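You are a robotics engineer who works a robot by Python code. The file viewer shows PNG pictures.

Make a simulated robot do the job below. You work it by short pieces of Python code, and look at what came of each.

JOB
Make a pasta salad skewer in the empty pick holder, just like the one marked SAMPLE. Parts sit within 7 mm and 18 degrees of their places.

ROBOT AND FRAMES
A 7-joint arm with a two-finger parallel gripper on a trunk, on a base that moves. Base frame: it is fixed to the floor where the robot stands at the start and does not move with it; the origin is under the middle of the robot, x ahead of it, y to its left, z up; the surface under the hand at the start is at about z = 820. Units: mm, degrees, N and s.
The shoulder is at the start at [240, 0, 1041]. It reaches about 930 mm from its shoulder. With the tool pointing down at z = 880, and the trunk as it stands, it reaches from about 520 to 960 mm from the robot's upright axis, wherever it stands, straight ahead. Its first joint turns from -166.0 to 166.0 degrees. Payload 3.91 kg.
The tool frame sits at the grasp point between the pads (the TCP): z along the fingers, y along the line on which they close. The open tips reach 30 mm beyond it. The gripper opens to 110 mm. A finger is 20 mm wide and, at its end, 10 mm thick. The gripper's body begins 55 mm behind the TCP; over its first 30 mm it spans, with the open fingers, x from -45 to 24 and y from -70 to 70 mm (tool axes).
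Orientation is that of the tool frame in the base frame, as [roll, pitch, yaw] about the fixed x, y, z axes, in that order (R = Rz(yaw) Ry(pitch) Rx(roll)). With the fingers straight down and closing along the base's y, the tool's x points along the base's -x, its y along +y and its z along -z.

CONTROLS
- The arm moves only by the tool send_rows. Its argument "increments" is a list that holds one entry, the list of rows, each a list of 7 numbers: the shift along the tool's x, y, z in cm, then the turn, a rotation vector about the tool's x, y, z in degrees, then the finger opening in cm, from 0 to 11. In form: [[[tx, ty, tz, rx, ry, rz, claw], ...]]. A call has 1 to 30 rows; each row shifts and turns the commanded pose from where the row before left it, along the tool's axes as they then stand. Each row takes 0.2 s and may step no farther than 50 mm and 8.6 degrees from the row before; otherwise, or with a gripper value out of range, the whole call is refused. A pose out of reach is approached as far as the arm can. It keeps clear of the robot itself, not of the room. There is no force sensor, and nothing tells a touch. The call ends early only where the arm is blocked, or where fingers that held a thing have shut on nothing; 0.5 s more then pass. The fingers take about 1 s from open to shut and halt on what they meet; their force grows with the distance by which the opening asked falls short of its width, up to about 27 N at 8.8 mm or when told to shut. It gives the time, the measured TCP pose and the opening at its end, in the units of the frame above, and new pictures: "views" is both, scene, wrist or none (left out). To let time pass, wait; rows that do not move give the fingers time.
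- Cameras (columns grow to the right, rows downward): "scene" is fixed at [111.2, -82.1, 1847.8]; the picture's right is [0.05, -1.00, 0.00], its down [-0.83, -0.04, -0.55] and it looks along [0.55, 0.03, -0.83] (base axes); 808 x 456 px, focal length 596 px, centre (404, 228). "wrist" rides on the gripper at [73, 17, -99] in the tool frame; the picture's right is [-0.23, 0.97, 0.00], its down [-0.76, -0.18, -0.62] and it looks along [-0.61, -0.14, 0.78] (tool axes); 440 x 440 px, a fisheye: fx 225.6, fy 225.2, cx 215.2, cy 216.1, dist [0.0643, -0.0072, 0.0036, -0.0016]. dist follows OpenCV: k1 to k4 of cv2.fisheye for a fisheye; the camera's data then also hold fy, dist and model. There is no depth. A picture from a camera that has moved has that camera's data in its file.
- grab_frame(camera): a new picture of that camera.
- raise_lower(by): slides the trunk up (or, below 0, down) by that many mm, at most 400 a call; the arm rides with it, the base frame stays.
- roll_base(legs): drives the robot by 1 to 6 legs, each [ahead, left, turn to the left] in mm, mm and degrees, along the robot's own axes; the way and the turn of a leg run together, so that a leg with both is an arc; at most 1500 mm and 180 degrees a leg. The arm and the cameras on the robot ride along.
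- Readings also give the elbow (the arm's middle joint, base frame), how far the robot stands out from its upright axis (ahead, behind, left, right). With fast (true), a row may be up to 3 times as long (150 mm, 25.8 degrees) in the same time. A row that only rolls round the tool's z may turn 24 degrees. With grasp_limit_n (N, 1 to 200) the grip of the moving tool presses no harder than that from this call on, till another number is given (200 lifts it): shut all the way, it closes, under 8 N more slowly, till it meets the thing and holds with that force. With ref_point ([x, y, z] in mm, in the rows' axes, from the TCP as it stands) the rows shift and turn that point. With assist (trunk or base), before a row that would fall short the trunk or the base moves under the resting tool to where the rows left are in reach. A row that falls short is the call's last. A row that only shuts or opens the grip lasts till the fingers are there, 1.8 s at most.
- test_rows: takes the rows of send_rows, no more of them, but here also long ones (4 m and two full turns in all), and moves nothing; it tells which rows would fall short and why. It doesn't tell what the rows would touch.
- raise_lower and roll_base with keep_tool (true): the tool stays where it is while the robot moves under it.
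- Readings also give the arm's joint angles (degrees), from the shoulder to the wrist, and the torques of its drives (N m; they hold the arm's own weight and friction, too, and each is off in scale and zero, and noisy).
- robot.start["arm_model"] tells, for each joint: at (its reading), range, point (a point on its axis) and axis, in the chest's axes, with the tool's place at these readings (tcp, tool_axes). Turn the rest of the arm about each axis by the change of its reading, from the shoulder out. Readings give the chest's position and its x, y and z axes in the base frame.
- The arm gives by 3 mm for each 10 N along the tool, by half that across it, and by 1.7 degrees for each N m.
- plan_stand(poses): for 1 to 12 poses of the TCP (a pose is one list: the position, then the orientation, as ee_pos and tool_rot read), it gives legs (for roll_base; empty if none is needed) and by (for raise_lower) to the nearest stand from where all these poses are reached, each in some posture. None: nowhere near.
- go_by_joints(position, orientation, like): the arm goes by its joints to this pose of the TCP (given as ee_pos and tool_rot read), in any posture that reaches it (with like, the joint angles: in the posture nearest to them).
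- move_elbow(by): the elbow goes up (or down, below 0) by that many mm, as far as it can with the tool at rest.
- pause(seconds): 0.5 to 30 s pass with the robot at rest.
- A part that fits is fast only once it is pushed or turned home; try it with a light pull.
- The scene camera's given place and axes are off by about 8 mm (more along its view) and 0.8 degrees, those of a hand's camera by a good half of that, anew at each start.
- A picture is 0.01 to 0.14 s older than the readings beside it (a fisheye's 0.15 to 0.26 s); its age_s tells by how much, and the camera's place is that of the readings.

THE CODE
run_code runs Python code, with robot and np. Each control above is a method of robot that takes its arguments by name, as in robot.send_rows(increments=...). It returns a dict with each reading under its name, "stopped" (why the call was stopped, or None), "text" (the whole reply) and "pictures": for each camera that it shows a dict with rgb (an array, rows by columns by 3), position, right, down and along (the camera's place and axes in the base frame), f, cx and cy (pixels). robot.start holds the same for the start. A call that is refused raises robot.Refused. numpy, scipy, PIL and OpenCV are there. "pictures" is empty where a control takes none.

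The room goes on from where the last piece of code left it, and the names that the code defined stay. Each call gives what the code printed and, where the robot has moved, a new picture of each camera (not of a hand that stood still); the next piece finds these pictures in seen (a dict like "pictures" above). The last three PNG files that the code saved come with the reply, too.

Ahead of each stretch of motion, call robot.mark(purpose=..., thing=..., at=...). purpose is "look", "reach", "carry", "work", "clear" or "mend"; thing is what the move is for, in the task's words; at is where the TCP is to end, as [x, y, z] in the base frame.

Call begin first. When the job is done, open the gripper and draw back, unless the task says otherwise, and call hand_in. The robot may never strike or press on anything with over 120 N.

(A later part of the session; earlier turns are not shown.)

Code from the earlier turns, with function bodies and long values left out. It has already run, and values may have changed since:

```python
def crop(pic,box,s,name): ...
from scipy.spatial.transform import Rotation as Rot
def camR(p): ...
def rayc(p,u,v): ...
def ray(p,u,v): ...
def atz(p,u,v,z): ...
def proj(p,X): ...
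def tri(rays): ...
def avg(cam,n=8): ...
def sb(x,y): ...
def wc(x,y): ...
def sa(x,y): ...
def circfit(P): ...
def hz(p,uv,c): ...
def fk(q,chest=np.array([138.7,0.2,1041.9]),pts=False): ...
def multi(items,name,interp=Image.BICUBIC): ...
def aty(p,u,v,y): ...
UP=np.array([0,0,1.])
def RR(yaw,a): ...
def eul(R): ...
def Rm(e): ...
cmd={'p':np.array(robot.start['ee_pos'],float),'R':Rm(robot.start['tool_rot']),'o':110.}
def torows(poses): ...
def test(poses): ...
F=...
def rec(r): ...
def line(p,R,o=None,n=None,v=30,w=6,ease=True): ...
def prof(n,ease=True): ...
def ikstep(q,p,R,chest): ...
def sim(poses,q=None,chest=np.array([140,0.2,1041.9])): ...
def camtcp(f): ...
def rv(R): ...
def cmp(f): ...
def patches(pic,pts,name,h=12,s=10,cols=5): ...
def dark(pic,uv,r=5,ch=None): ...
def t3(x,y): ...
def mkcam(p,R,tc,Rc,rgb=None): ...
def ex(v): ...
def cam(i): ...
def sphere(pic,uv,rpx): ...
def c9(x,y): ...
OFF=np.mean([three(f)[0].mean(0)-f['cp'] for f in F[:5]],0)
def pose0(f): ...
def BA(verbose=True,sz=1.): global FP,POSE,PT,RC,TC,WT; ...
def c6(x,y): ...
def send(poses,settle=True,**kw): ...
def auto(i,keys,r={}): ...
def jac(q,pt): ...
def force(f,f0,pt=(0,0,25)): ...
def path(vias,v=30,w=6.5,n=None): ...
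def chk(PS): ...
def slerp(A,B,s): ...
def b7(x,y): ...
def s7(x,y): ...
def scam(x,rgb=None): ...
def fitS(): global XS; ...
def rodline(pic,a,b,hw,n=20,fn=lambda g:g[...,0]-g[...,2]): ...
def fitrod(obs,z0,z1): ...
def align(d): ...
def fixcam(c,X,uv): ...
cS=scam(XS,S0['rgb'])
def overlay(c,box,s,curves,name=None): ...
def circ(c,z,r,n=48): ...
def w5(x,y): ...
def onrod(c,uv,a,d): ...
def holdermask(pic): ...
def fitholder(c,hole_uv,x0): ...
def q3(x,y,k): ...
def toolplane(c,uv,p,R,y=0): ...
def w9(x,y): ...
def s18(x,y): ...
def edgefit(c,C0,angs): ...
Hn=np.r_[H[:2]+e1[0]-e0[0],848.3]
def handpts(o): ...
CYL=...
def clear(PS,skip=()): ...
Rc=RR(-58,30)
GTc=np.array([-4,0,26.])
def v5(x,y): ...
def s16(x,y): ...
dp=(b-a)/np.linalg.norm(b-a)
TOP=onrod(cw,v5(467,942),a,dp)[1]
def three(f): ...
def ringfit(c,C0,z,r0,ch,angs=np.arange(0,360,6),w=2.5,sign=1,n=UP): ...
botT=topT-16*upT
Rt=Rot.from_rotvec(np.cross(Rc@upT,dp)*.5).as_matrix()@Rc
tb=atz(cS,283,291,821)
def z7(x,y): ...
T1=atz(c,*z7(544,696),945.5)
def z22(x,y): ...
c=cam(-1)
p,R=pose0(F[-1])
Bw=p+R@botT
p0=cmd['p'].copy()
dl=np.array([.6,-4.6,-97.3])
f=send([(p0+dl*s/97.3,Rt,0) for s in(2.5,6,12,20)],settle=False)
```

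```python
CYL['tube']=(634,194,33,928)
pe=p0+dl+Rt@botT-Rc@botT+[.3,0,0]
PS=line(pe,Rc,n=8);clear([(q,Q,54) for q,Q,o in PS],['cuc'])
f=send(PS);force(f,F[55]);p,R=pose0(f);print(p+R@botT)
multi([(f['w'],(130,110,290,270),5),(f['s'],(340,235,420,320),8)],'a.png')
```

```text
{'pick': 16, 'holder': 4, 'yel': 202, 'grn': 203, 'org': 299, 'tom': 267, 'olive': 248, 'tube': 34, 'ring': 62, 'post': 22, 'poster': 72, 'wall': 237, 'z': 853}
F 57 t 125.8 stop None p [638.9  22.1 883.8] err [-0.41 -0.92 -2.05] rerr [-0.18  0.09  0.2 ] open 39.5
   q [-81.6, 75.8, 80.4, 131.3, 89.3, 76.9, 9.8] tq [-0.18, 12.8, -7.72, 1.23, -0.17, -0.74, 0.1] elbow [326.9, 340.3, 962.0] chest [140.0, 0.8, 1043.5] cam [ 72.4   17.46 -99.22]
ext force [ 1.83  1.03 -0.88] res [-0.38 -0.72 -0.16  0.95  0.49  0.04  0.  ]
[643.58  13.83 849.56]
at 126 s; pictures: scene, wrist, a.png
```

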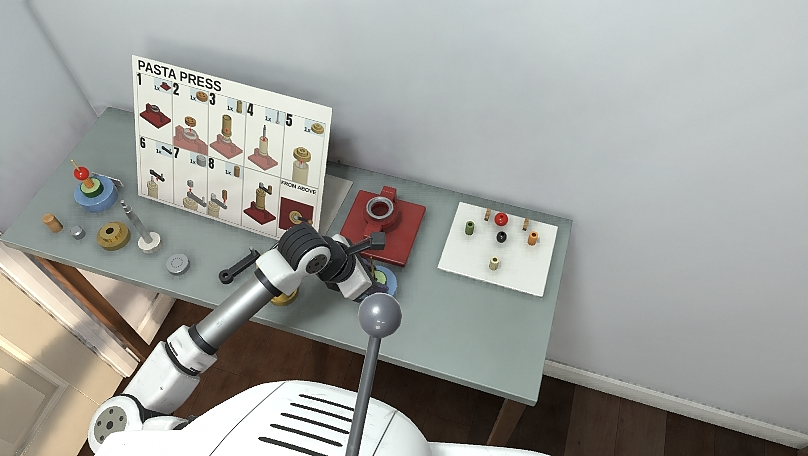

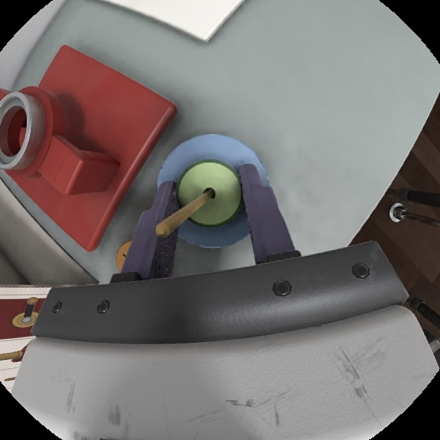

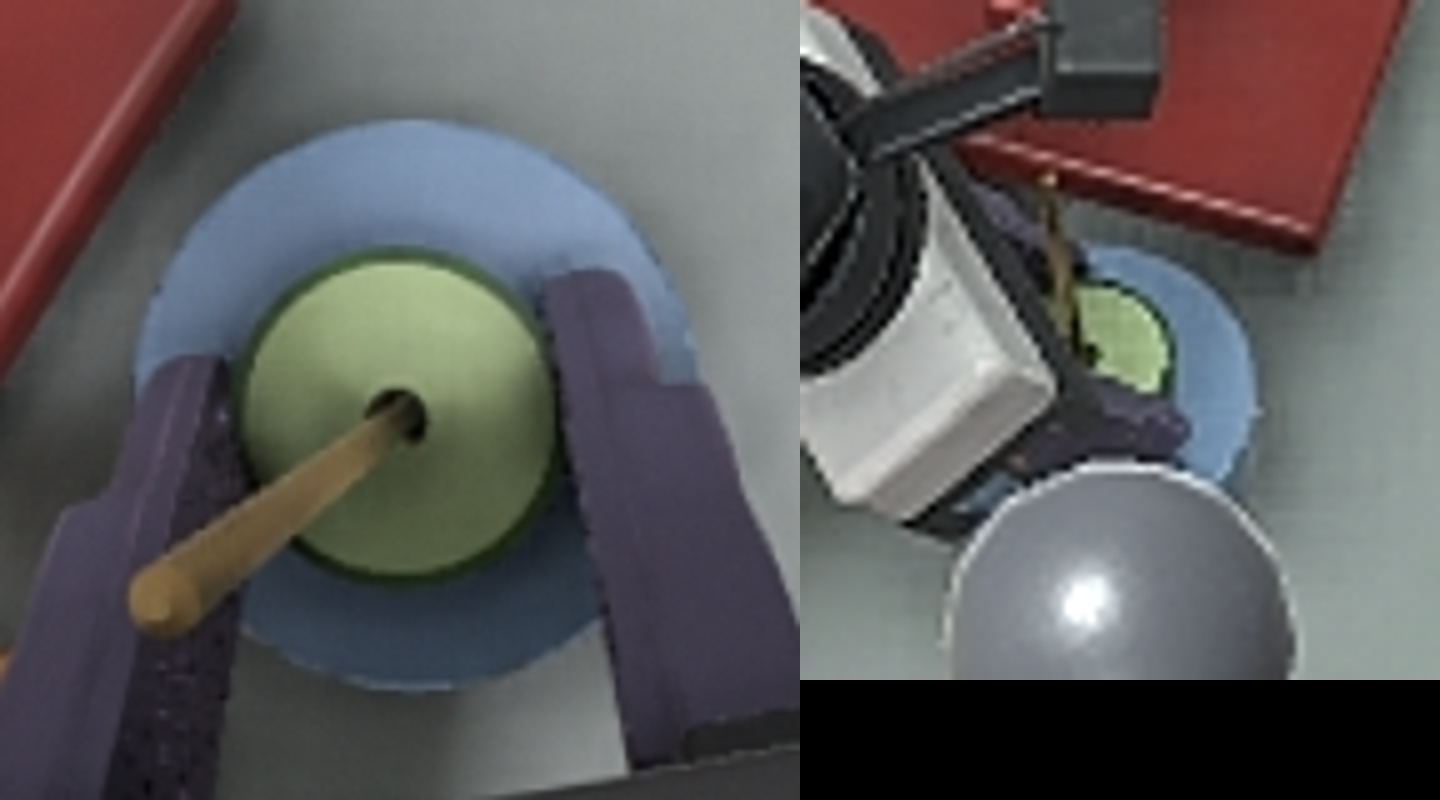

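```python
c50=cam(50)
for n_,uv in dict(rLa=(119,95),rLb=(137,105),rRa=(170,27),rRb=(186,35)).items():
    X=atz(c50,*uv,837);print(n_,X);CYL[n_]=(X[0],X[1],6,839)
CYL['cuc']=(Hn[0]-1,Hn[1]+.5,21,864.3)
Ro=RR(-50,32);po=np.r_[PT['org'][:2],843]-Ro@GTc-OFF+[0,0,.5]
p0=cmd['p']-[0,0,1.2];u=(po-p0)*[1,1,0];L=np.linalg.norm(u);u/=L
robot.mark(purpose='clear',thing='cucumber slice',at=[float(v) for v in p0+[0,0,80]])
f=send([(p0,Rc,0),(p0,Rc,54)]+[(p0+[0,0,z],Rc,54) for z in(6,25,55,80)],settle=False)
PS=path([(p0+u*25+[0,0,108],Rc,54),(p0+u*90+[0,0,110],Rc,54),(p0+u*(L-60)+[0,0,55],Ro,32),(po+[-2,4,32],Ro,32)],v=36);chk(PS);clear(PS);clear([(po,Ro,32)]);test(PS+[(po,Ro,32)])
multi([(f['w'],(130,110,290,270),5),(f['s'],(340,235,420,320),8)],'a.png')
```

```text
rLa [ 833.06 -205.1   837.  ]
rLb [ 811.04 -200.11  837.  ]
rRa [ 811.73 -281.79  837.  ]
rRb [ 793.15 -276.18  837.  ]
F 58 t 127.6 stop None p [638.8  22.6 962.7] err [-0.51 -0.42 -1.95] rerr [-0.01  0.2   0.2 ] open 53.6
   q [-78.3, 82.1, 68.8, 128.7, 78.8, 81.6, 7.0] tq [-0.01, 12.92, -7.24, -0.24, -0.07, -0.82, 0.12] elbow [344.0, 345.0, 1004.3] chest [139.6, 0.6, 1041.3] cam [ 71.48  18.06 -98.07]
12 max step 36.15093781990389 2.297135286221354
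{'pick': 24, 'holder': 95, 'yel': 59, 'grn': 68, 'org': 14, 'cuc': 80, 'tom': 36, 'olive': 32, 'tube': 92, 'ring': 76, 'post': 66, 'poster': 75, 'rLa': 81, 'rLb': 72, 'rRa': 40, 'rRb': 31, 'wall': 58, 'z': 868}
{'pick': 169, 'holder': 186, 'yel': 37, 'grn': 38, 'org': 7, 'cuc': 195, 'tom': 27, 'olive': 20, 'tube': 307, 'ring': 127, 'post': 160, 'poster': 239, 'rLa': 72, 'rLb': 63, 'rRa': 15, 'rRb': 2, 'wall': 55, 'z': 836}
every row is in reach
at 128 s; pictures: scene, wrist, a.png
```

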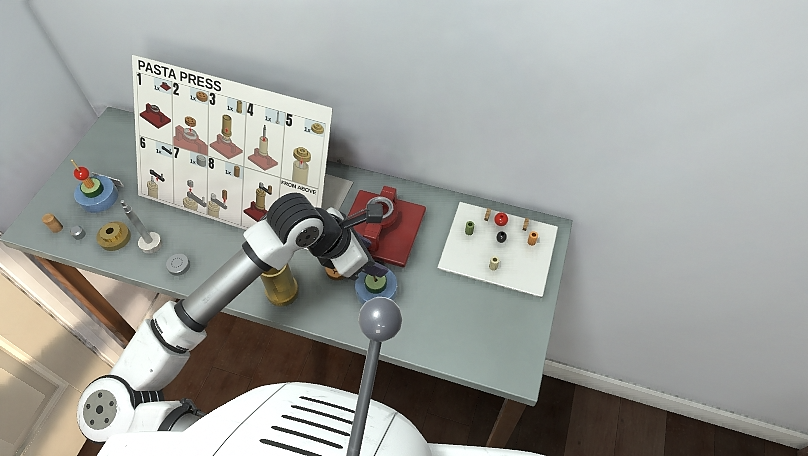

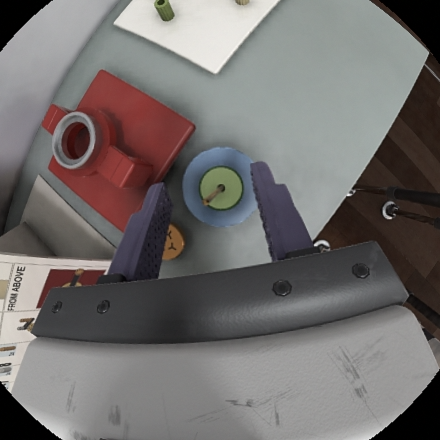

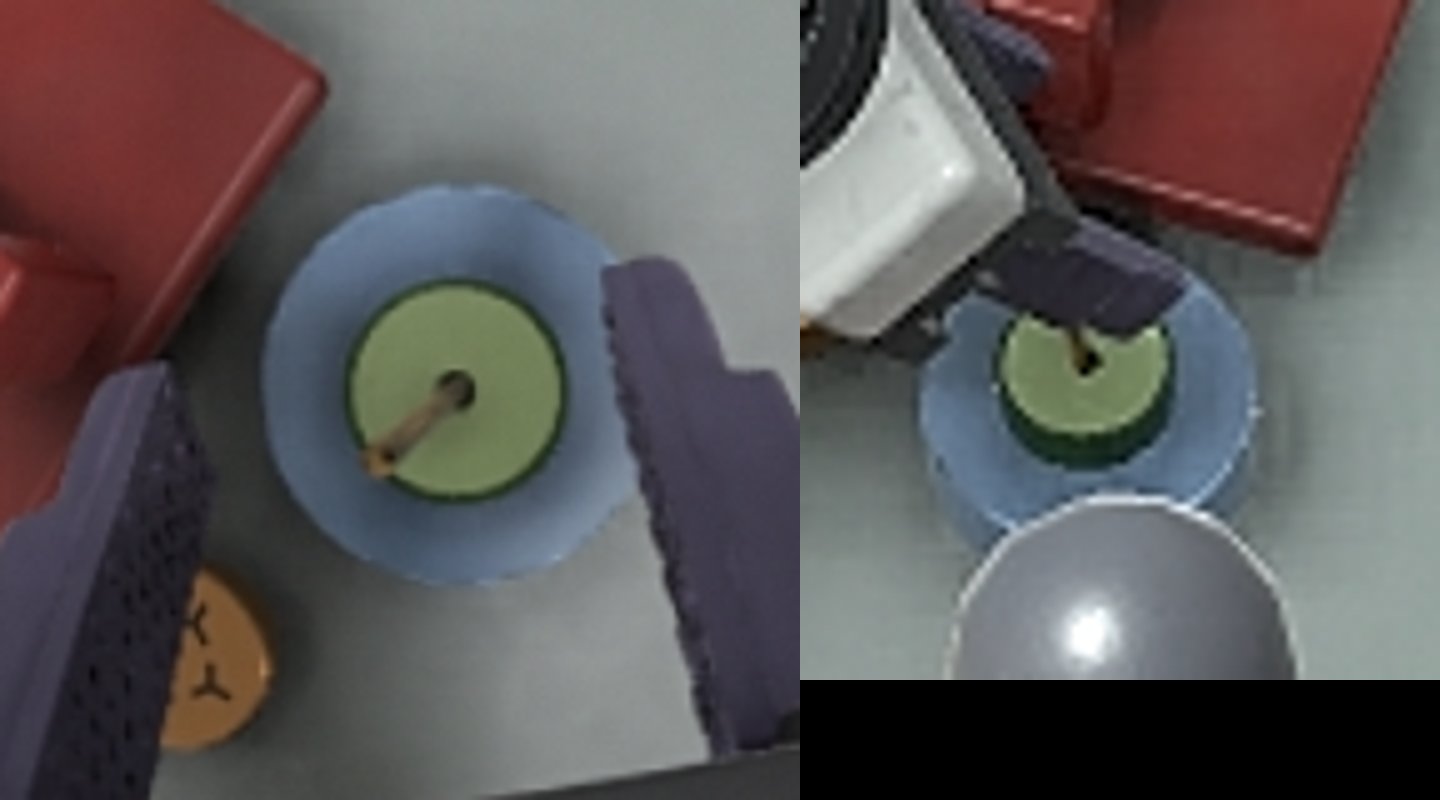

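```python
def three(f):
    p,R=camtcp(f);cz=1040.5
    a,B=fk(f['r']['joint angles'],np.array([140.2,0.3,cz]))
    if f['r']['time']>108:a[2]=(f['p'][2]+p[2]+f['cp'][2]-2.2)/3
    return np.array([f['p'],p,a]),Rot.from_matrix([f['R'],R,B]).mean().as_matrix()
Ro=RR(-40,32);po=np.r_[PT['org'][:2],843]-Ro@GTc-OFF+[0,0,.7]
PS=path([(p0+u*25+[0,0,108],Rc,54),(p0+u*90+[0,0,110],Rc,54),(p0+u*(L-60)+[0,0,55],Ro,29),(po+[-2,3,30],Ro,29)],v=36);chk(PS);clear(PS);clear([(po,Ro,29)])
robot.mark(purpose='reach',thing='orange pasta',at=[float(v) for v in po])
f=send(PS);cmp(f)
c=cam(-1);overlay(c,(100,90,320,280),5,[circ(PT['org'],855.6,8.5,24)],'a.png')
```

```text
12 max step 36.343809996288016 5.077779318769967
{'pick': 24, 'holder': 96, 'yel': 60, 'grn': 68, 'org': 12, 'cuc': 80, 'tom': 38, 'olive': 29, 'tube': 92, 'ring': 76, 'post': 66, 'poster': 75, 'rLa': 83, 'rLb': 73, 'rRa': 41, 'rRb': 31, 'wall': 55, 'z': 866}
{'pick': 176, 'holder': 182, 'yel': 36, 'grn': 45, 'org': 5, 'cuc': 192, 'tom': 31, 'olive': 18, 'tube': 320, 'ring': 136, 'post': 163, 'poster': 266, 'rLa': 77, 'rLb': 66, 'rRa': 17, 'rRb': 4, 'wall': 53, 'z': 836}
F 59 t 130.9 stop None p [ 754.2 -281.6  897.5] err [ 0.02 -1.13 -1.78] rerr [ 0.26 -0.09 -0.14] open 28.8
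   q [-27.8, 91.7, 86.7, 107.9, 108.9, 68.7, -43.7] tq [-0.29, 16.07, -9.34, 0.27, 0.29, -0.59, 0.12] elbow [573.8, 137.7, 1052.3] chest [139.6, 0.6, 1041.5] cam [ 72.57  16.85 -98.97]
ee [ 0.02 -1.13 -1.78] [ 0.26 -0.09 -0.14] cam [-0.16 -0.61 -2.  ] [ 0.35 -0.08 -0.13] fk [-0.56 -0.62 -1.67] [ 0.18  0.01 -0.08]
at 131 s; pictures: scene, wrist, a.png
```

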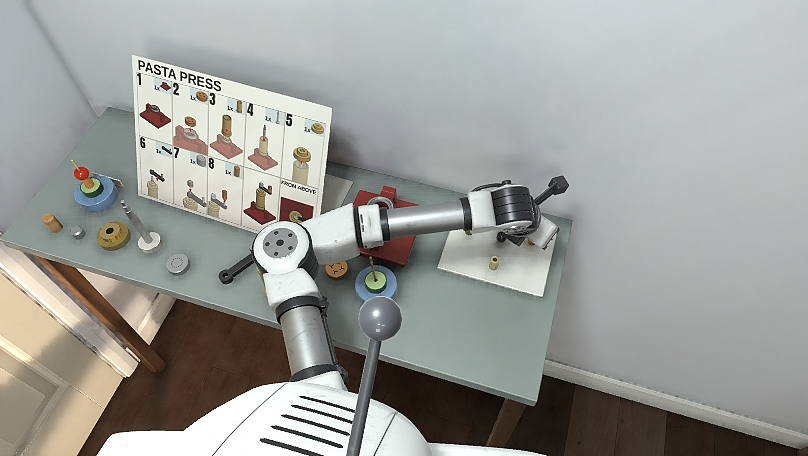

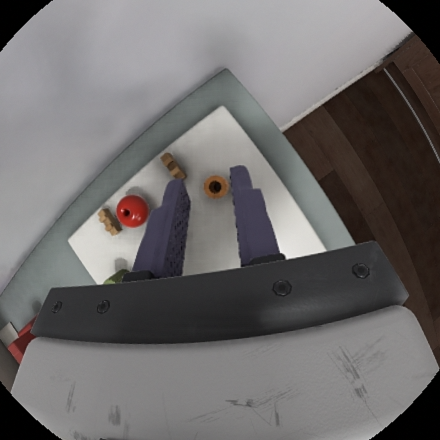

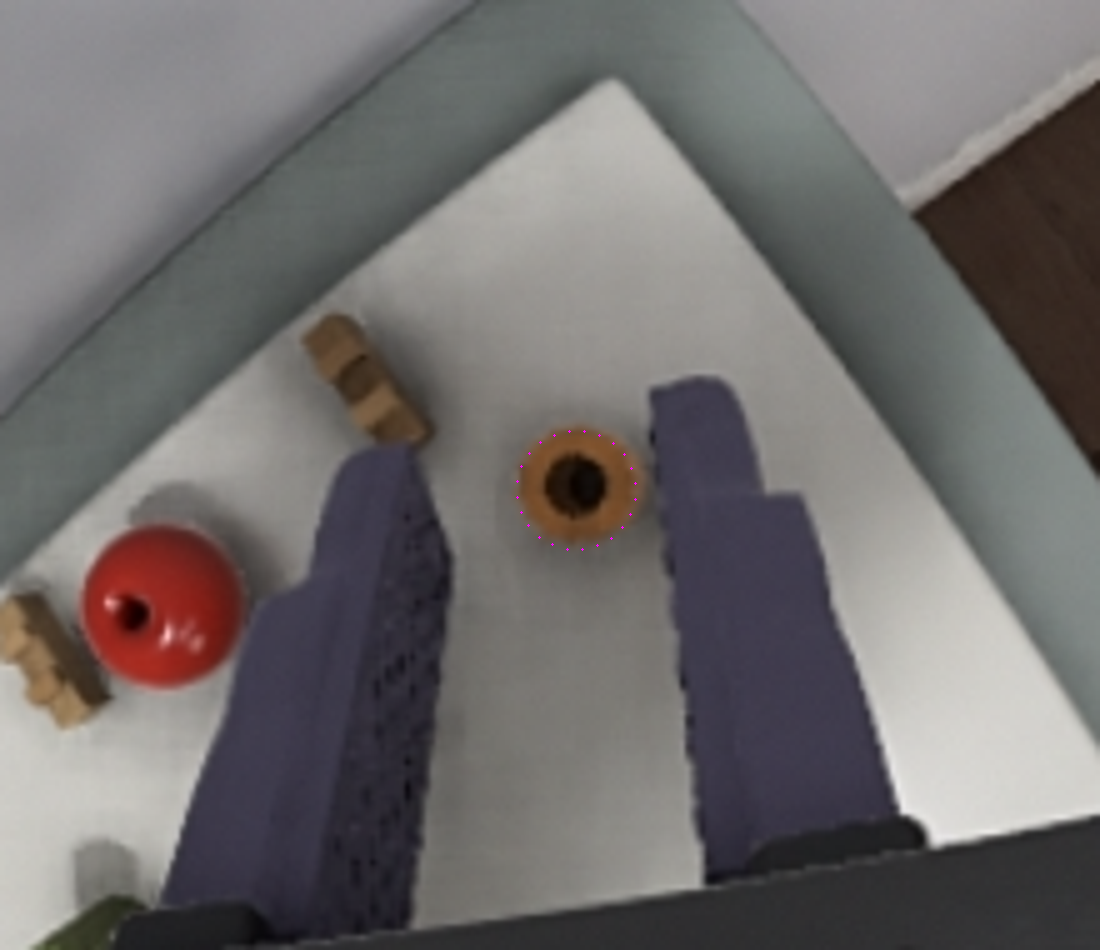

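```python
X=atz(c,*dark(c,proj(c,PT['org']),9.5,ch=0),855.6);print(X,PT['org']);p,R=pose0(F[-1]);off=p-cmd['p']
po=np.r_[X[:2],843]-Ro@GTc-off
f=send([(po+[-1,1.5,25],Ro,29),(po+[0,0,15],Ro,29),(po+[0,0,5],Ro,29),(po,Ro,29)],settle=False);cmp(f)
c=cam(-1);overlay(c,(100,90,320,280),5,[circ(PT['org'],855.6,8.5,24)],'a.png')
X=atz(c,*dark(c,proj(c,PT['org']),12,ch=0),855.6);p,R=pose0(F[-1]);print(R.T@(X-p))
```

```text
[ 763.83 -291.23  855.6 ] [ 763.43 -290.67  855.63]
F 60 t 132.1 stop None p [ 755.7 -284.2  866.6] err [-0.48 -0.23 -2.4 ] rerr [ 0.39 -0.07 -0.09] open 28.8
   q [-27.2, 89.4, 89.7, 107.4, 112.3, 66.7, -44.4] tq [-0.4, 16.27, -9.39, 0.13, 0.39, -0.64, 0.06] elbow [575.8, 132.6, 1037.8] chest [139.6, 0.6, 1041.5] cam [ 73.35  17.05 -97.36]
ee [-0.48 -0.23 -2.4 ] [ 0.39 -0.07 -0.09] cam [ 0.48 -0.95 -3.6 ] [ 0.42 -0.11 -0.09] fk [-0.87 -1.01 -3.17] [ 0.23 -0.   -0.2 ]
[ 3.05  0.36 14.64]
at 132 s; pictures: scene, wrist, a.png
```

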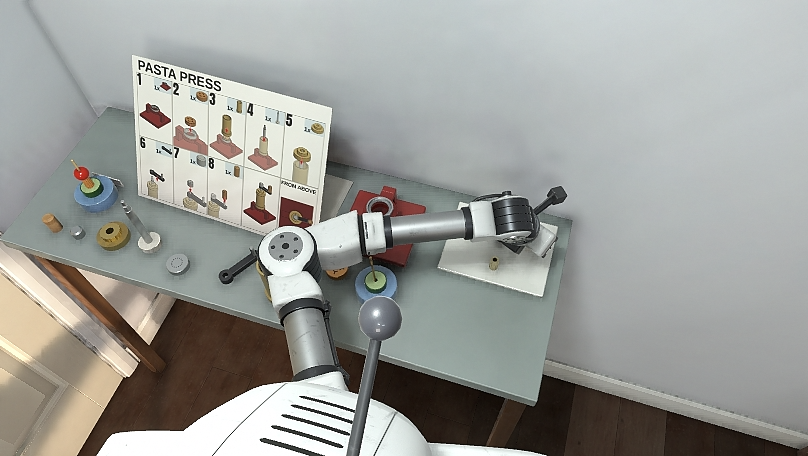

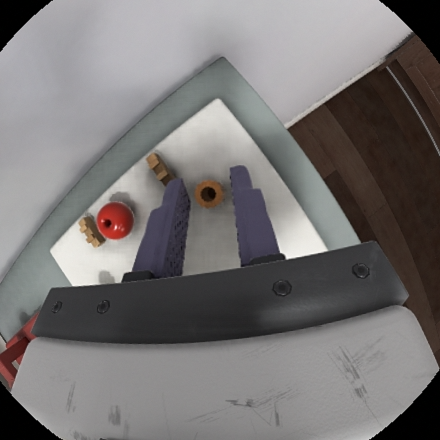

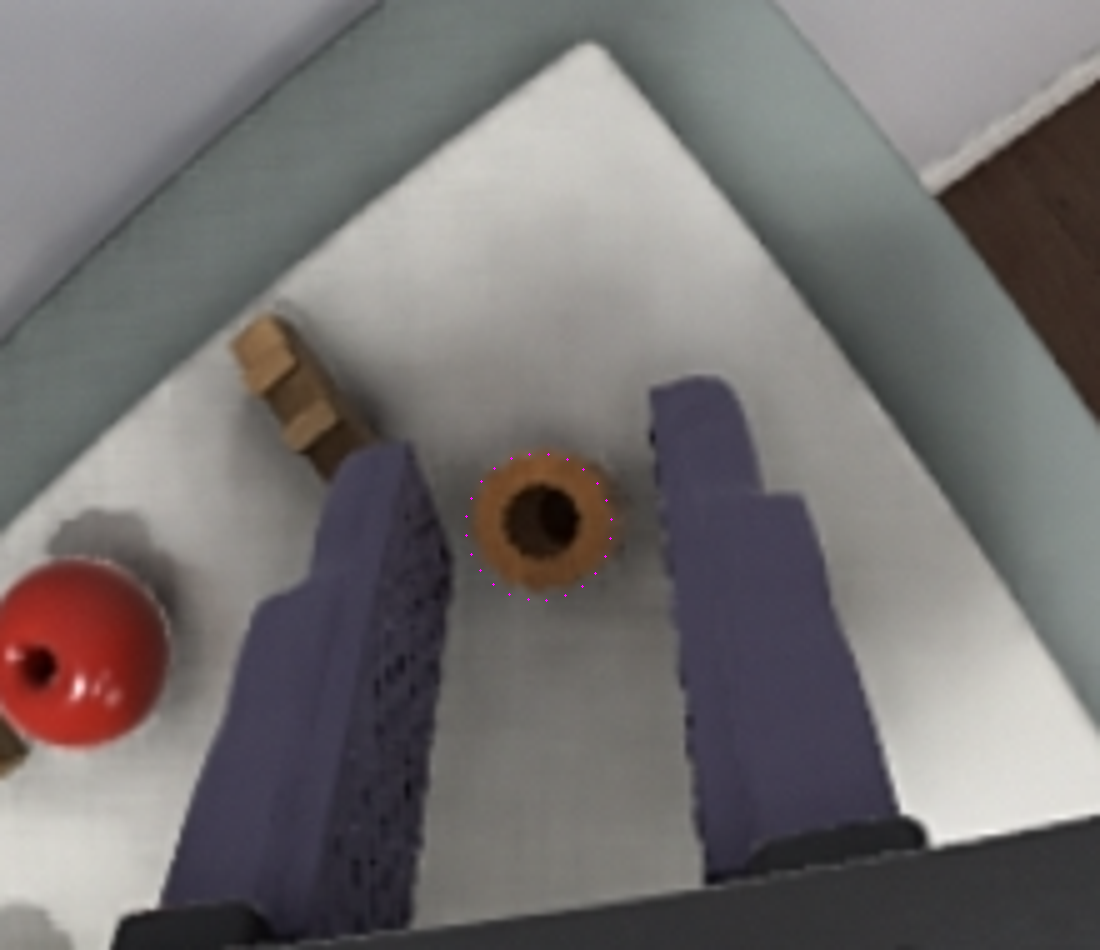

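```python
f=send([(po,Ro,0)],grasp_limit_n=8);cmp(f)
c=cam(-1);p,R=pose0(F[-1]);X=atz(c,*dark(c,proj(c,PT['org']),12,ch=0),855.6);topT=R.T@(X-p);upT=R.T@UP;botT=topT-29*upT;print(topT,botT);IG=len(F)-1
overlay(c,(180,164,240,224),15,[circ(X,855.6,4.3,24),circ(X,826.6,4.3,24)],'a.png')
```

```text
F 61 t 134.0 stop None p [ 757.1 -285.8  866.8] err [ 0.92 -1.83 -2.2 ] rerr [ 0.32 -0.14 -0.09] open 16.0
   q [-27.2, 89.5, 89.6, 107.4, 112.2, 66.8, -44.4] tq [-0.18, 16.42, -9.2, 0.45, 0.33, -0.59, 0.09] elbow [575.8, 132.6, 1037.8] chest [139.6, 0.6, 1041.5] cam [ 71.14  16.69 -99.66]
ee [ 0.92 -1.83 -2.2 ] [ 0.32 -0.14 -0.09] cam [-0.34 -0.46 -2.64] [ 0.27 -0.13 -0.17] fk [-0.76 -0.85 -2.  ] [ 0.26 -0.02 -0.17]
[ 2.94  0.51 15.03] [-12.38   0.65  39.65]
at 134 s; pictures: scene, wrist, a.png
```

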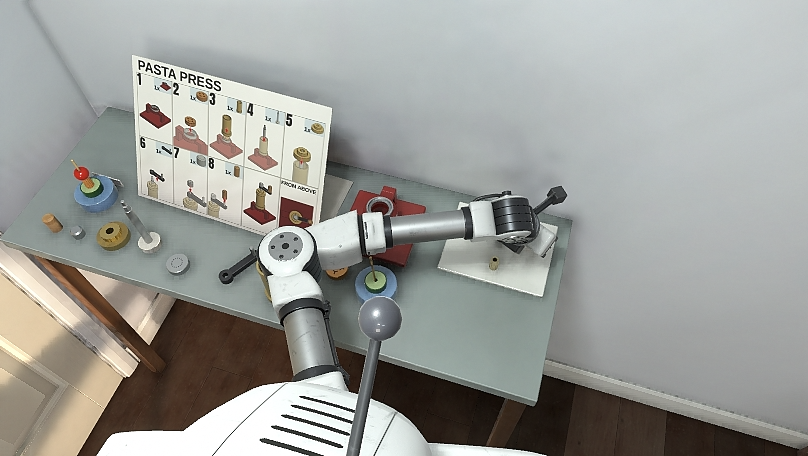

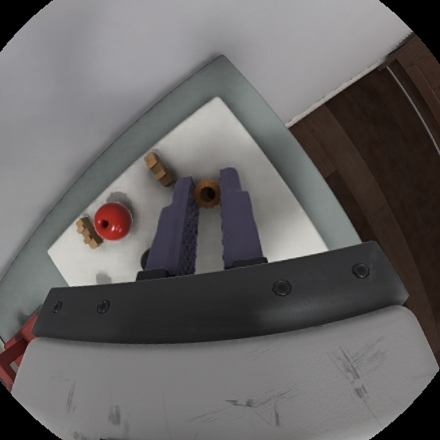

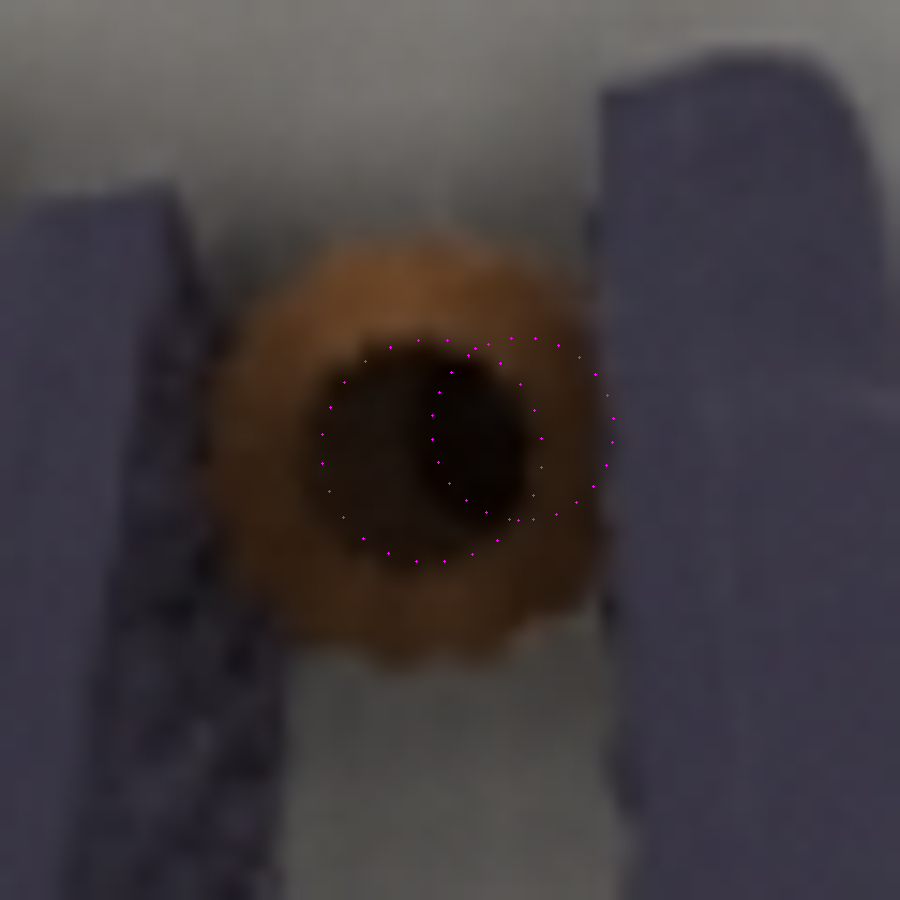

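```python
topT[1]=0;botT[1]=0
Rt0=RR(-50,32);Rt=Rot.from_rotvec(np.cross(Rt0@upT,dp)*.7).as_matrix()@Rt0
ef=Rt0[:,0]*[1,1,0];ef/=np.linalg.norm(ef)
pt_=TOP+[0,0,13]-Rt@botT-OFF;p0=cmd['p'].copy();u=(pt_-p0)*[1,1,0];u/=np.linalg.norm(u)
PS=path([(p0+[0,0,35],Ro,0),(p0+u*70+[0,0,100],slerp(Ro,Rt,.3),0),(pt_+ef*24,Rt,0)],v=34);chk(PS);clear([(q,Q,16) for q,Q,o in PS],['org']);test(PS+[(pt_,Rt,0),(pt_-[0,0,95],Rt,0)])
print([(q+Q@botT).round() for q,Q,o in PS[:6]])
robot.mark(purpose='carry',thing='orange pasta',at=[float(v) for v in pt_+[0,-4,-94]])
f=send(PS);cmp(f)
c=cam(-1);p,R=pose0(f);overlay(c,(170,165,250,255),11,[circ(TOP,TOP[2],2,8),circ(Hn,848,40),circ(p+R@botT,(p+R@botT)[2],4.3,16)],'a.png');print(proj(c,TOP))
```

```text
13 max step 38.44268965795699 1.3324296502603352
{'pick': 27, 'holder': 119, 'yel': 48, 'grn': 55, 'cuc': 103, 'tom': 41, 'olive': 29, 'tube': 109, 'ring': 87, 'post': 86, 'poster': 73, 'rLa': 87, 'rLb': 76, 'rRa': 28, 'rRb': 16, 'wall': 53, 'z': 849}
every row is in reach
[array([ 764., -291.,  841.]), array([ 764., -291.,  865.]), array([ 759., -277.,  893.]), array([ 748., -249.,  917.]), array([ 737., -221.,  930.]), array([ 728., -195.,  938.])]
F 62 t 137.6 stop None p [652.7   7.3 997.8] err [-1.25 -1.9  -2.65] rerr [ 0.2  -0.1   0.12] open 16.0
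   q [-75.8, 85.3, 64.9, 128.0, 79.2, 79.4, -3.6] tq [-0.19, 14.05, -7.58, -0.75, -0.03, -0.8, 0.08] elbow [359.8, 341.3, 1024.5] chest [140.6, 0.6, 1040.8] cam [  71.92   14.9  -100.  ]
ee [-1.25 -1.9  -2.65] [ 0.2  -0.1   0.12] cam [-0.4   0.51 -2.41] [ 0.19 -0.17  0.  ] fk [-0.78 -0.11 -0.61] [ 0.09 -0.11 -0.03]
[221.71 222.69]
at 138 s; pictures: scene, wrist, a.png
```

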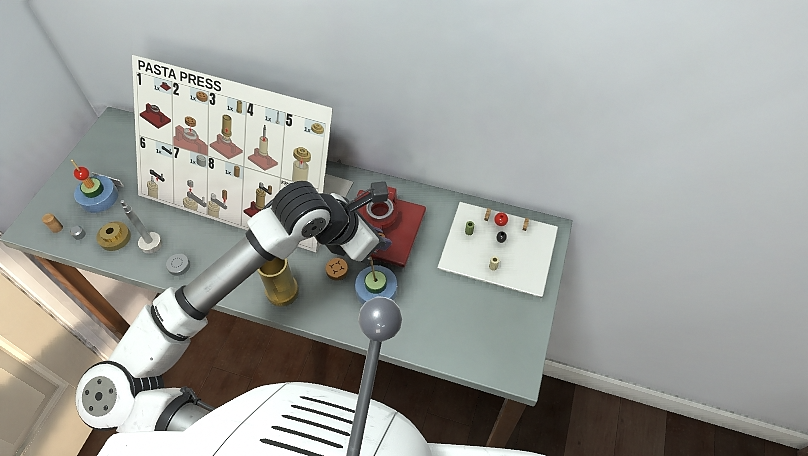

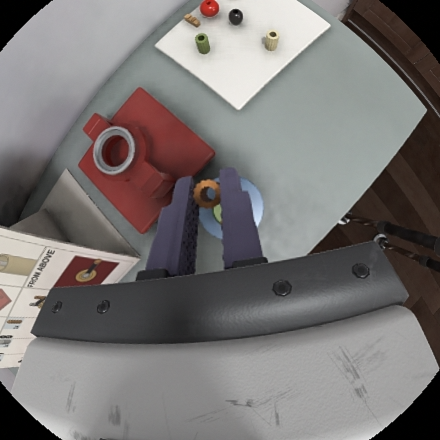

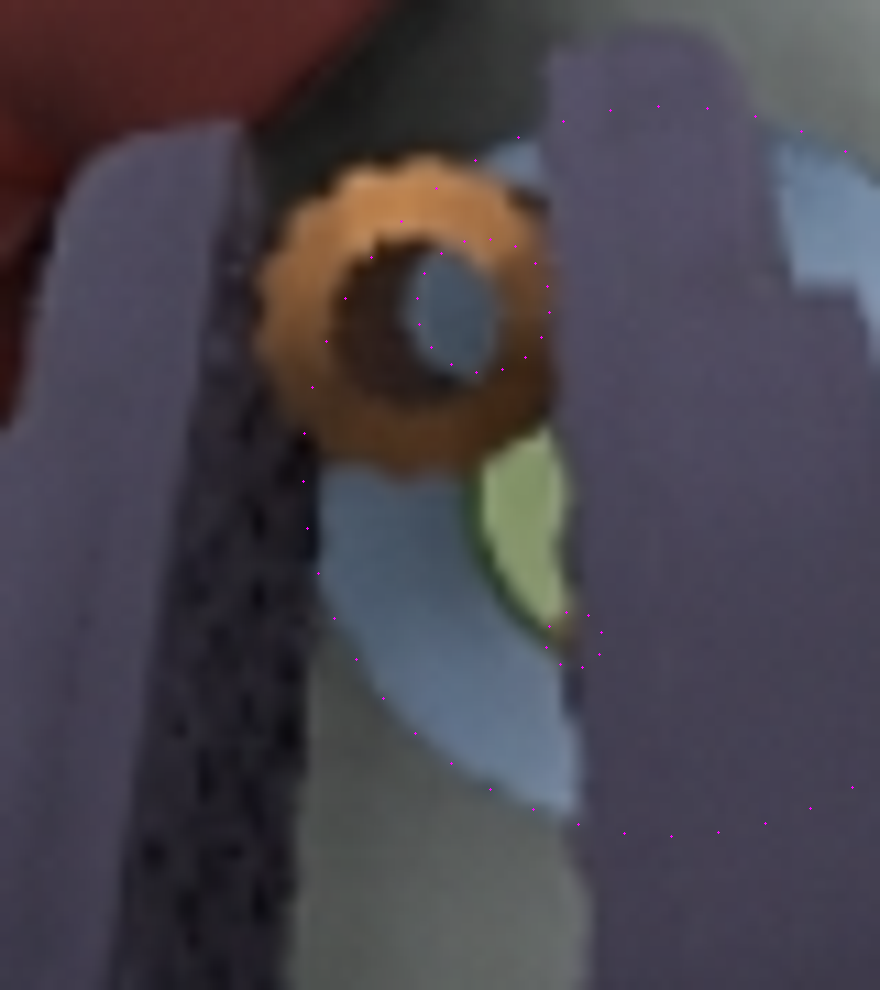

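```python
def y11(x,y):return (170+(x+.5)/11-.5,165+(y+.5)/11-.5)
zb=(p+R@botT)[2];Bw=atz(c,*y11(471,311),zb);print(R.T@(Bw-p),botT);botT=R.T@(Bw-p)
dl=np.array([644.3,18.1,949])-Bw;print(dl);p0=cmd['p'].copy()
f=send([(p0+dl*[a,a,b],Rt,0) for a,b in((.2,.05),(.6,.25),(.9,.65),(1,1))]);cmp(f)
c=cam(-1);p,R=pose0(F[-1]);Bw=p+R@botT;print(Bw)
im=overlay(c,(190,174,230,214),22,[circ(Bw,Bw[2],4.3,16),circ(Bw,946,2,8)],'a.png')
crop(f['s'],(340,215,420,300),10,'b.png')
```

```text
[-12.56  -0.82  39.53] [-12.38   0.    39.65]
[-16.4   17.45  -9.22]
F 63 t 139.4 stop None p [637.2  24.9 989.3] err [-0.35 -1.75 -1.93] rerr [ 0.15 -0.04 -0.03] open 16.0
   q [-79.9, 83.3, 65.2, 130.5, 78.8, 80.0, -1.6] tq [-0.18, 13.76, -7.41, -0.84, -0.04, -0.82, 0.09] elbow [334.8, 348.8, 1012.5] chest [140.6, 0.6, 1040.8] cam [ 72.29  16.5  -99.36]
ee [-0.35 -1.75 -1.93] [ 0.15 -0.04 -0.03] cam [-0.19 -0.67 -1.98] [ 0.22 -0.17 -0.08] fk [-1.09 -1.05 -1.53] [ 0.12 -0.03 -0.04]
[644.35  17.51 949.37]
at 139 s; pictures: scene, wrist, a.png, b.png
```

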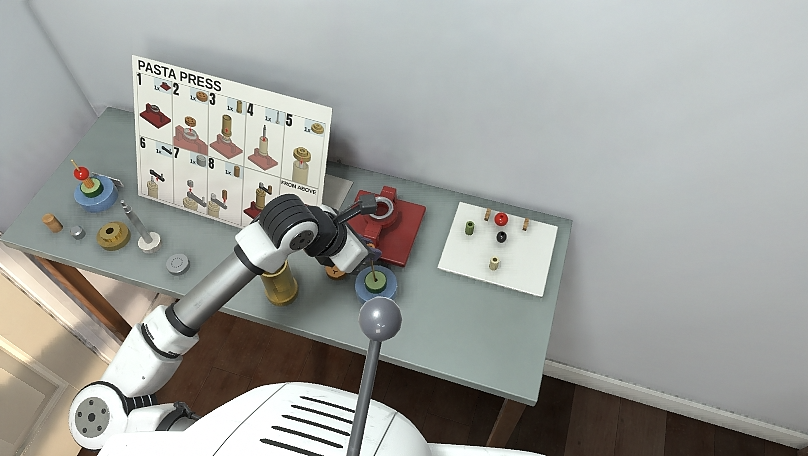

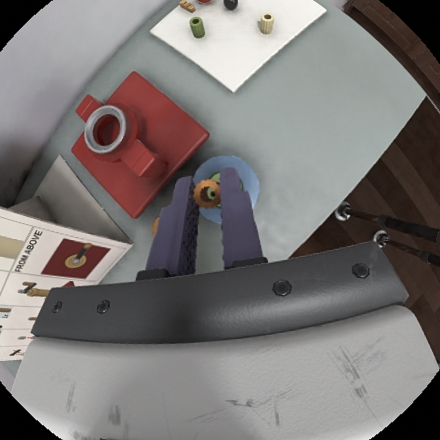

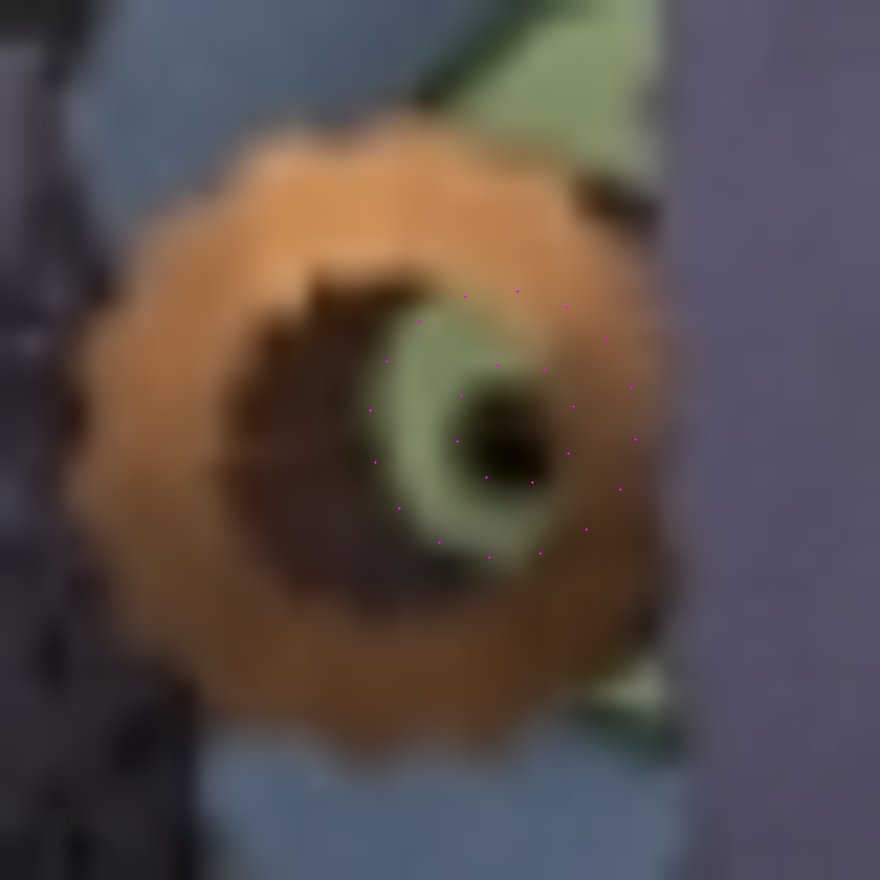

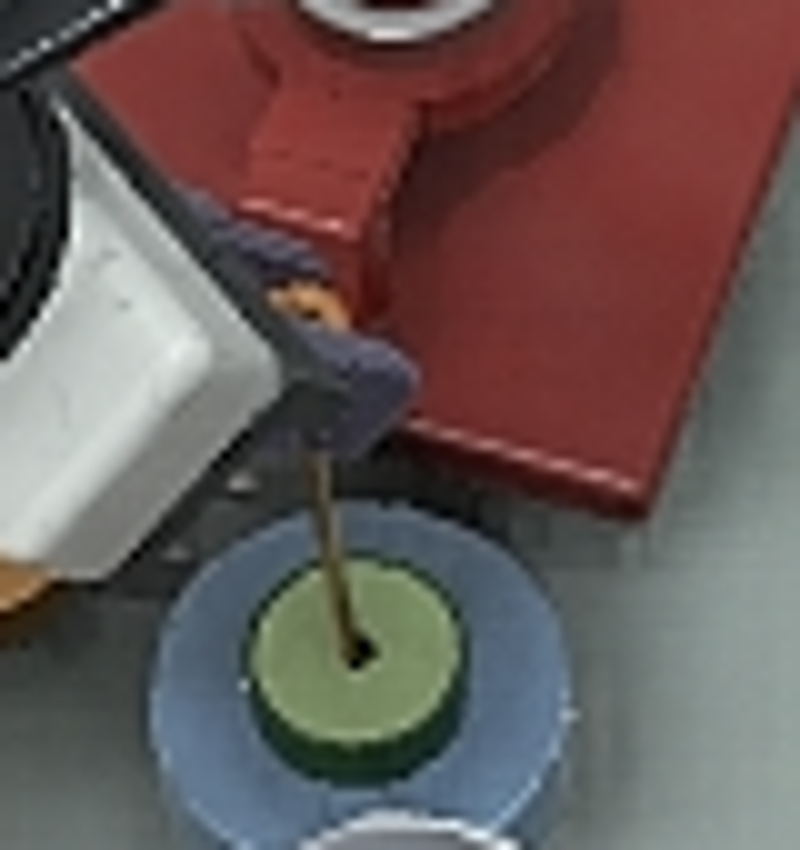

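```python
p0=cmd['p'].copy();dl=np.array([0,-3.4,864.4-Bw[2]])
f=send([(p0+dl*s/85,Rt,0) for s in(2.5,6,12,22,34)],settle=False);force(f,F[-2])
multi([(f['w'],(160,140,260,250),7),(f['s'],(340,215,420,300),8)],'a.png')
```

```text
F 64 t 140.7 stop None p [636.4  24.4 953.9] err [-1.15 -0.89 -3.34] rerr [ 0.09  0.03 -0.09] open 16.0
   q [-81.4, 80.4, 70.0, 132.4, 83.3, 78.1, -0.8] tq [0.06, 13.28, -7.42, -0.24, -0.07, -0.85, 0.1] elbow [327.1, 348.6, 993.5] chest [140.6, 0.6, 1040.8] cam [  72.89   17.62 -100.48]
ext force [0.33 0.77 0.24] res [-0.07 -0.38 -0.18  0.28  0.14  0.01  0.01]
at 141 s; pictures: scene, wrist, a.png
```

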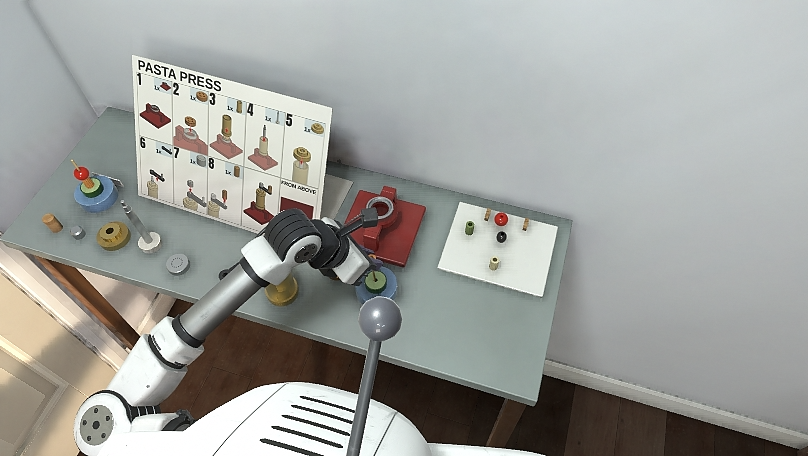

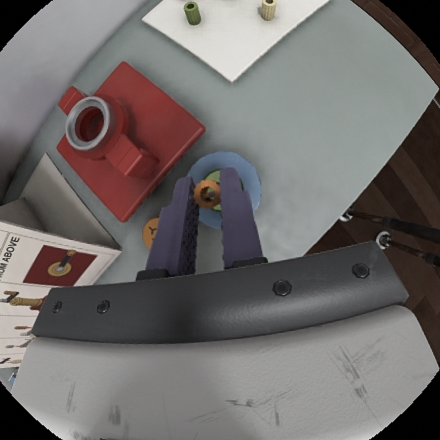

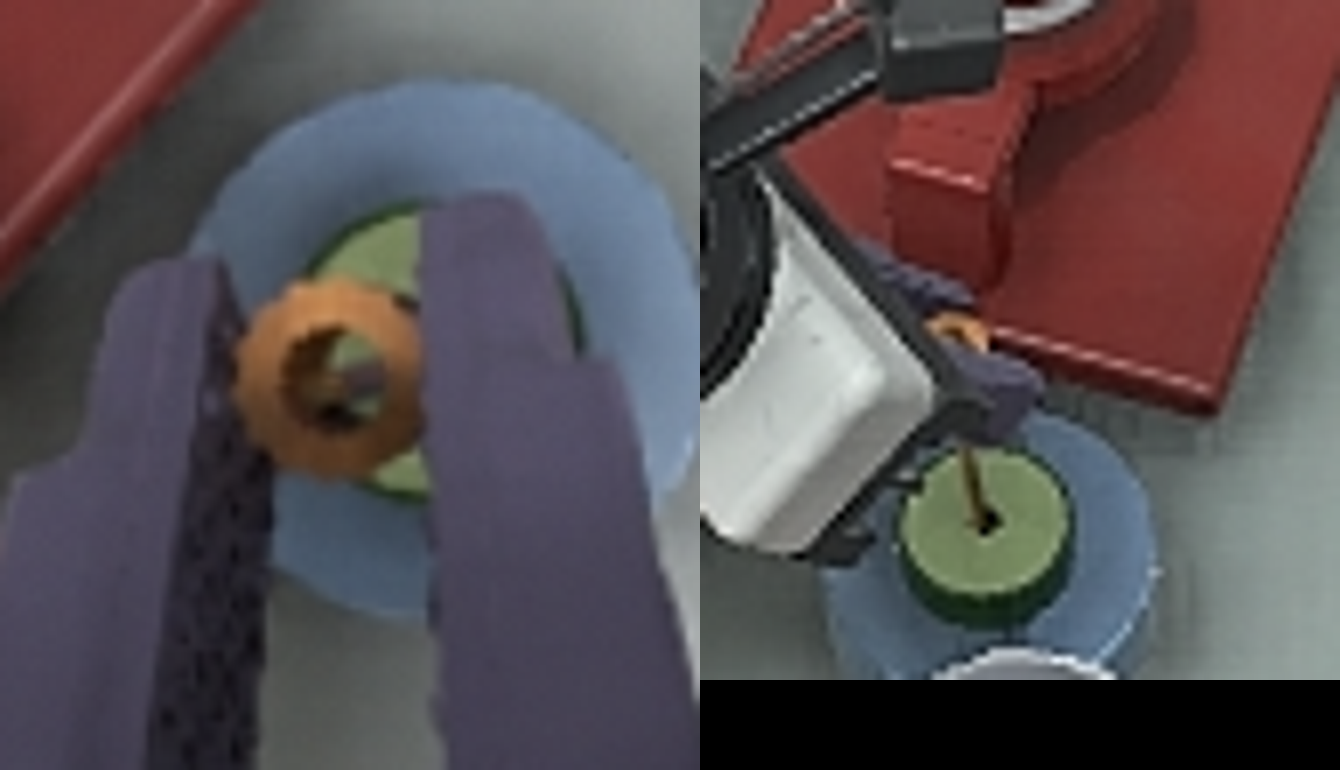

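```python
pe=p0+dl+Rt@botT-Rt0@botT+[.2,0,.4]
PS=line(pe,Rt0,n=6);clear([(q,Q,38) for q,Q,o in PS],['org'])
f=send(PS);force(f,F[-2]);p,R=pose0(f);print(p+R@botT)
multi([(f['w'],(130,110,290,270),5),(f['s'],(340,235,420,320),8)],'a.png')
for n_,(u1,u2) in dict(a=((60+243/4-.4,60+140/4-.4),(100+18/5-.4,90+619/5-.4)),b=((60+298/4-.4,60+174/4-.4),(100+48/5-.4,90+682/5-.4))).items():
    X,e_=tri([ray(cam(50),*u1),ray(cam(59),*u2)]);print(X,e_);CYL['rL'+n_]=(X[0],X[1],5.5,X[2]+.5)
CYL['org']=(644.5,14,8.5,893.3)
for yaw in(-70,-55,-40,-28,-15,0,15):
    Q=RR(yaw,32);print(yaw,end=' ');clear([(PT['tomc']-Q@np.array([-4,0,26.])-OFF,Q,35)],['pick','holder','cuc','org','tube','poster','yel'])
```

```text
{'pick': 16, 'holder': 26, 'yel': 202, 'grn': 205, 'cuc': 10, 'tom': 266, 'olive': 245, 'tube': 38, 'ring': 69, 'post': 28, 'poster': 76, 'rLa': 273, 'rLb': 255, 'rRa': 319, 'rRb': 304, 'wall': 245, 'z': 874}
F 65 t 142.9 stop None p [638.6  22.4 905.6] err [ 0.74  0.14 -1.27] rerr [ 0.22 -0.26  0.11] open 16.0
   q [-82.6, 77.5, 77.3, 134.2, 90.6, 75.7, 0.0] tq [-0.23, 12.54, -7.46, 0.57, -0.07, -0.76, 0.09] elbow [320.9, 346.6, 971.0] chest [140.6, 0.6, 1040.8] cam [ 71.87  18.58 -99.32]
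ext force [ 1.16  0.14 -0.38] res [-0.33 -0.72 -0.07  0.42  0.22  0.01 -0.01]
[644.74  15.05 865.17]
[ 833.69 -206.37  834.06] [np.float64(0.1), np.float64(0.1)]
[ 819.59 -201.47  833.08] [np.float64(2.4), np.float64(2.4)]
-70 {'grn': 31, 'tom': 4, 'olive': 1, 'ring': 79, 'post': 128, 'rLa': 5, 'rLb': 12, 'rRa': 30, 'rRb': 18, 'wall': 5, 'z': 832}
-55 {'grn': 31, 'tom': 4, 'olive': 1, 'ring': 72, 'post': 121, 'rLa': 1, 'rLb': 7, 'rRa': 24, 'rRb': 13, 'wall': 22, 'z': 832}
-40 {'grn': 30, 'tom': 4, 'olive': 6, 'ring': 71, 'post': 115, 'rLa': 2, 'rLb': 1, 'rRa': 18, 'rRb': 13, 'wall': 24, 'z': 832}
-28 {'grn': 25, 'tom': 4, 'olive': 10, 'ring': 81, 'post': 117, 'rLa': 4, 'rLb': -1, 'rRa': 15, 'rRb': 14, 'wall': 23, 'z': 832}
-15 {'grn': 22, 'tom': 4, 'olive': 14, 'ring': 99, 'post': 128, 'rLa': 6, 'rLb': 0, 'rRa': 16, 'rRb': 15, 'wall': 23, 'z': 832}
0 {'grn': 22, 'tom': 4, 'olive': 19, 'ring': 116, 'post': 146, 'rLa': 10, 'rLb': 3, 'rRa': 18, 'rRb': 14, 'wall': 14, 'z': 832}
15 {'grn': 26, 'tom': 4, 'olive': 14, 'ring': 125, 'post': 163, 'rLa': 13, 'rLb': 7, 'rRa': 17, 'rRb': 16, 'wall': 7, 'z': 832}
at 143 s; pictures: scene, wrist, a.png
```

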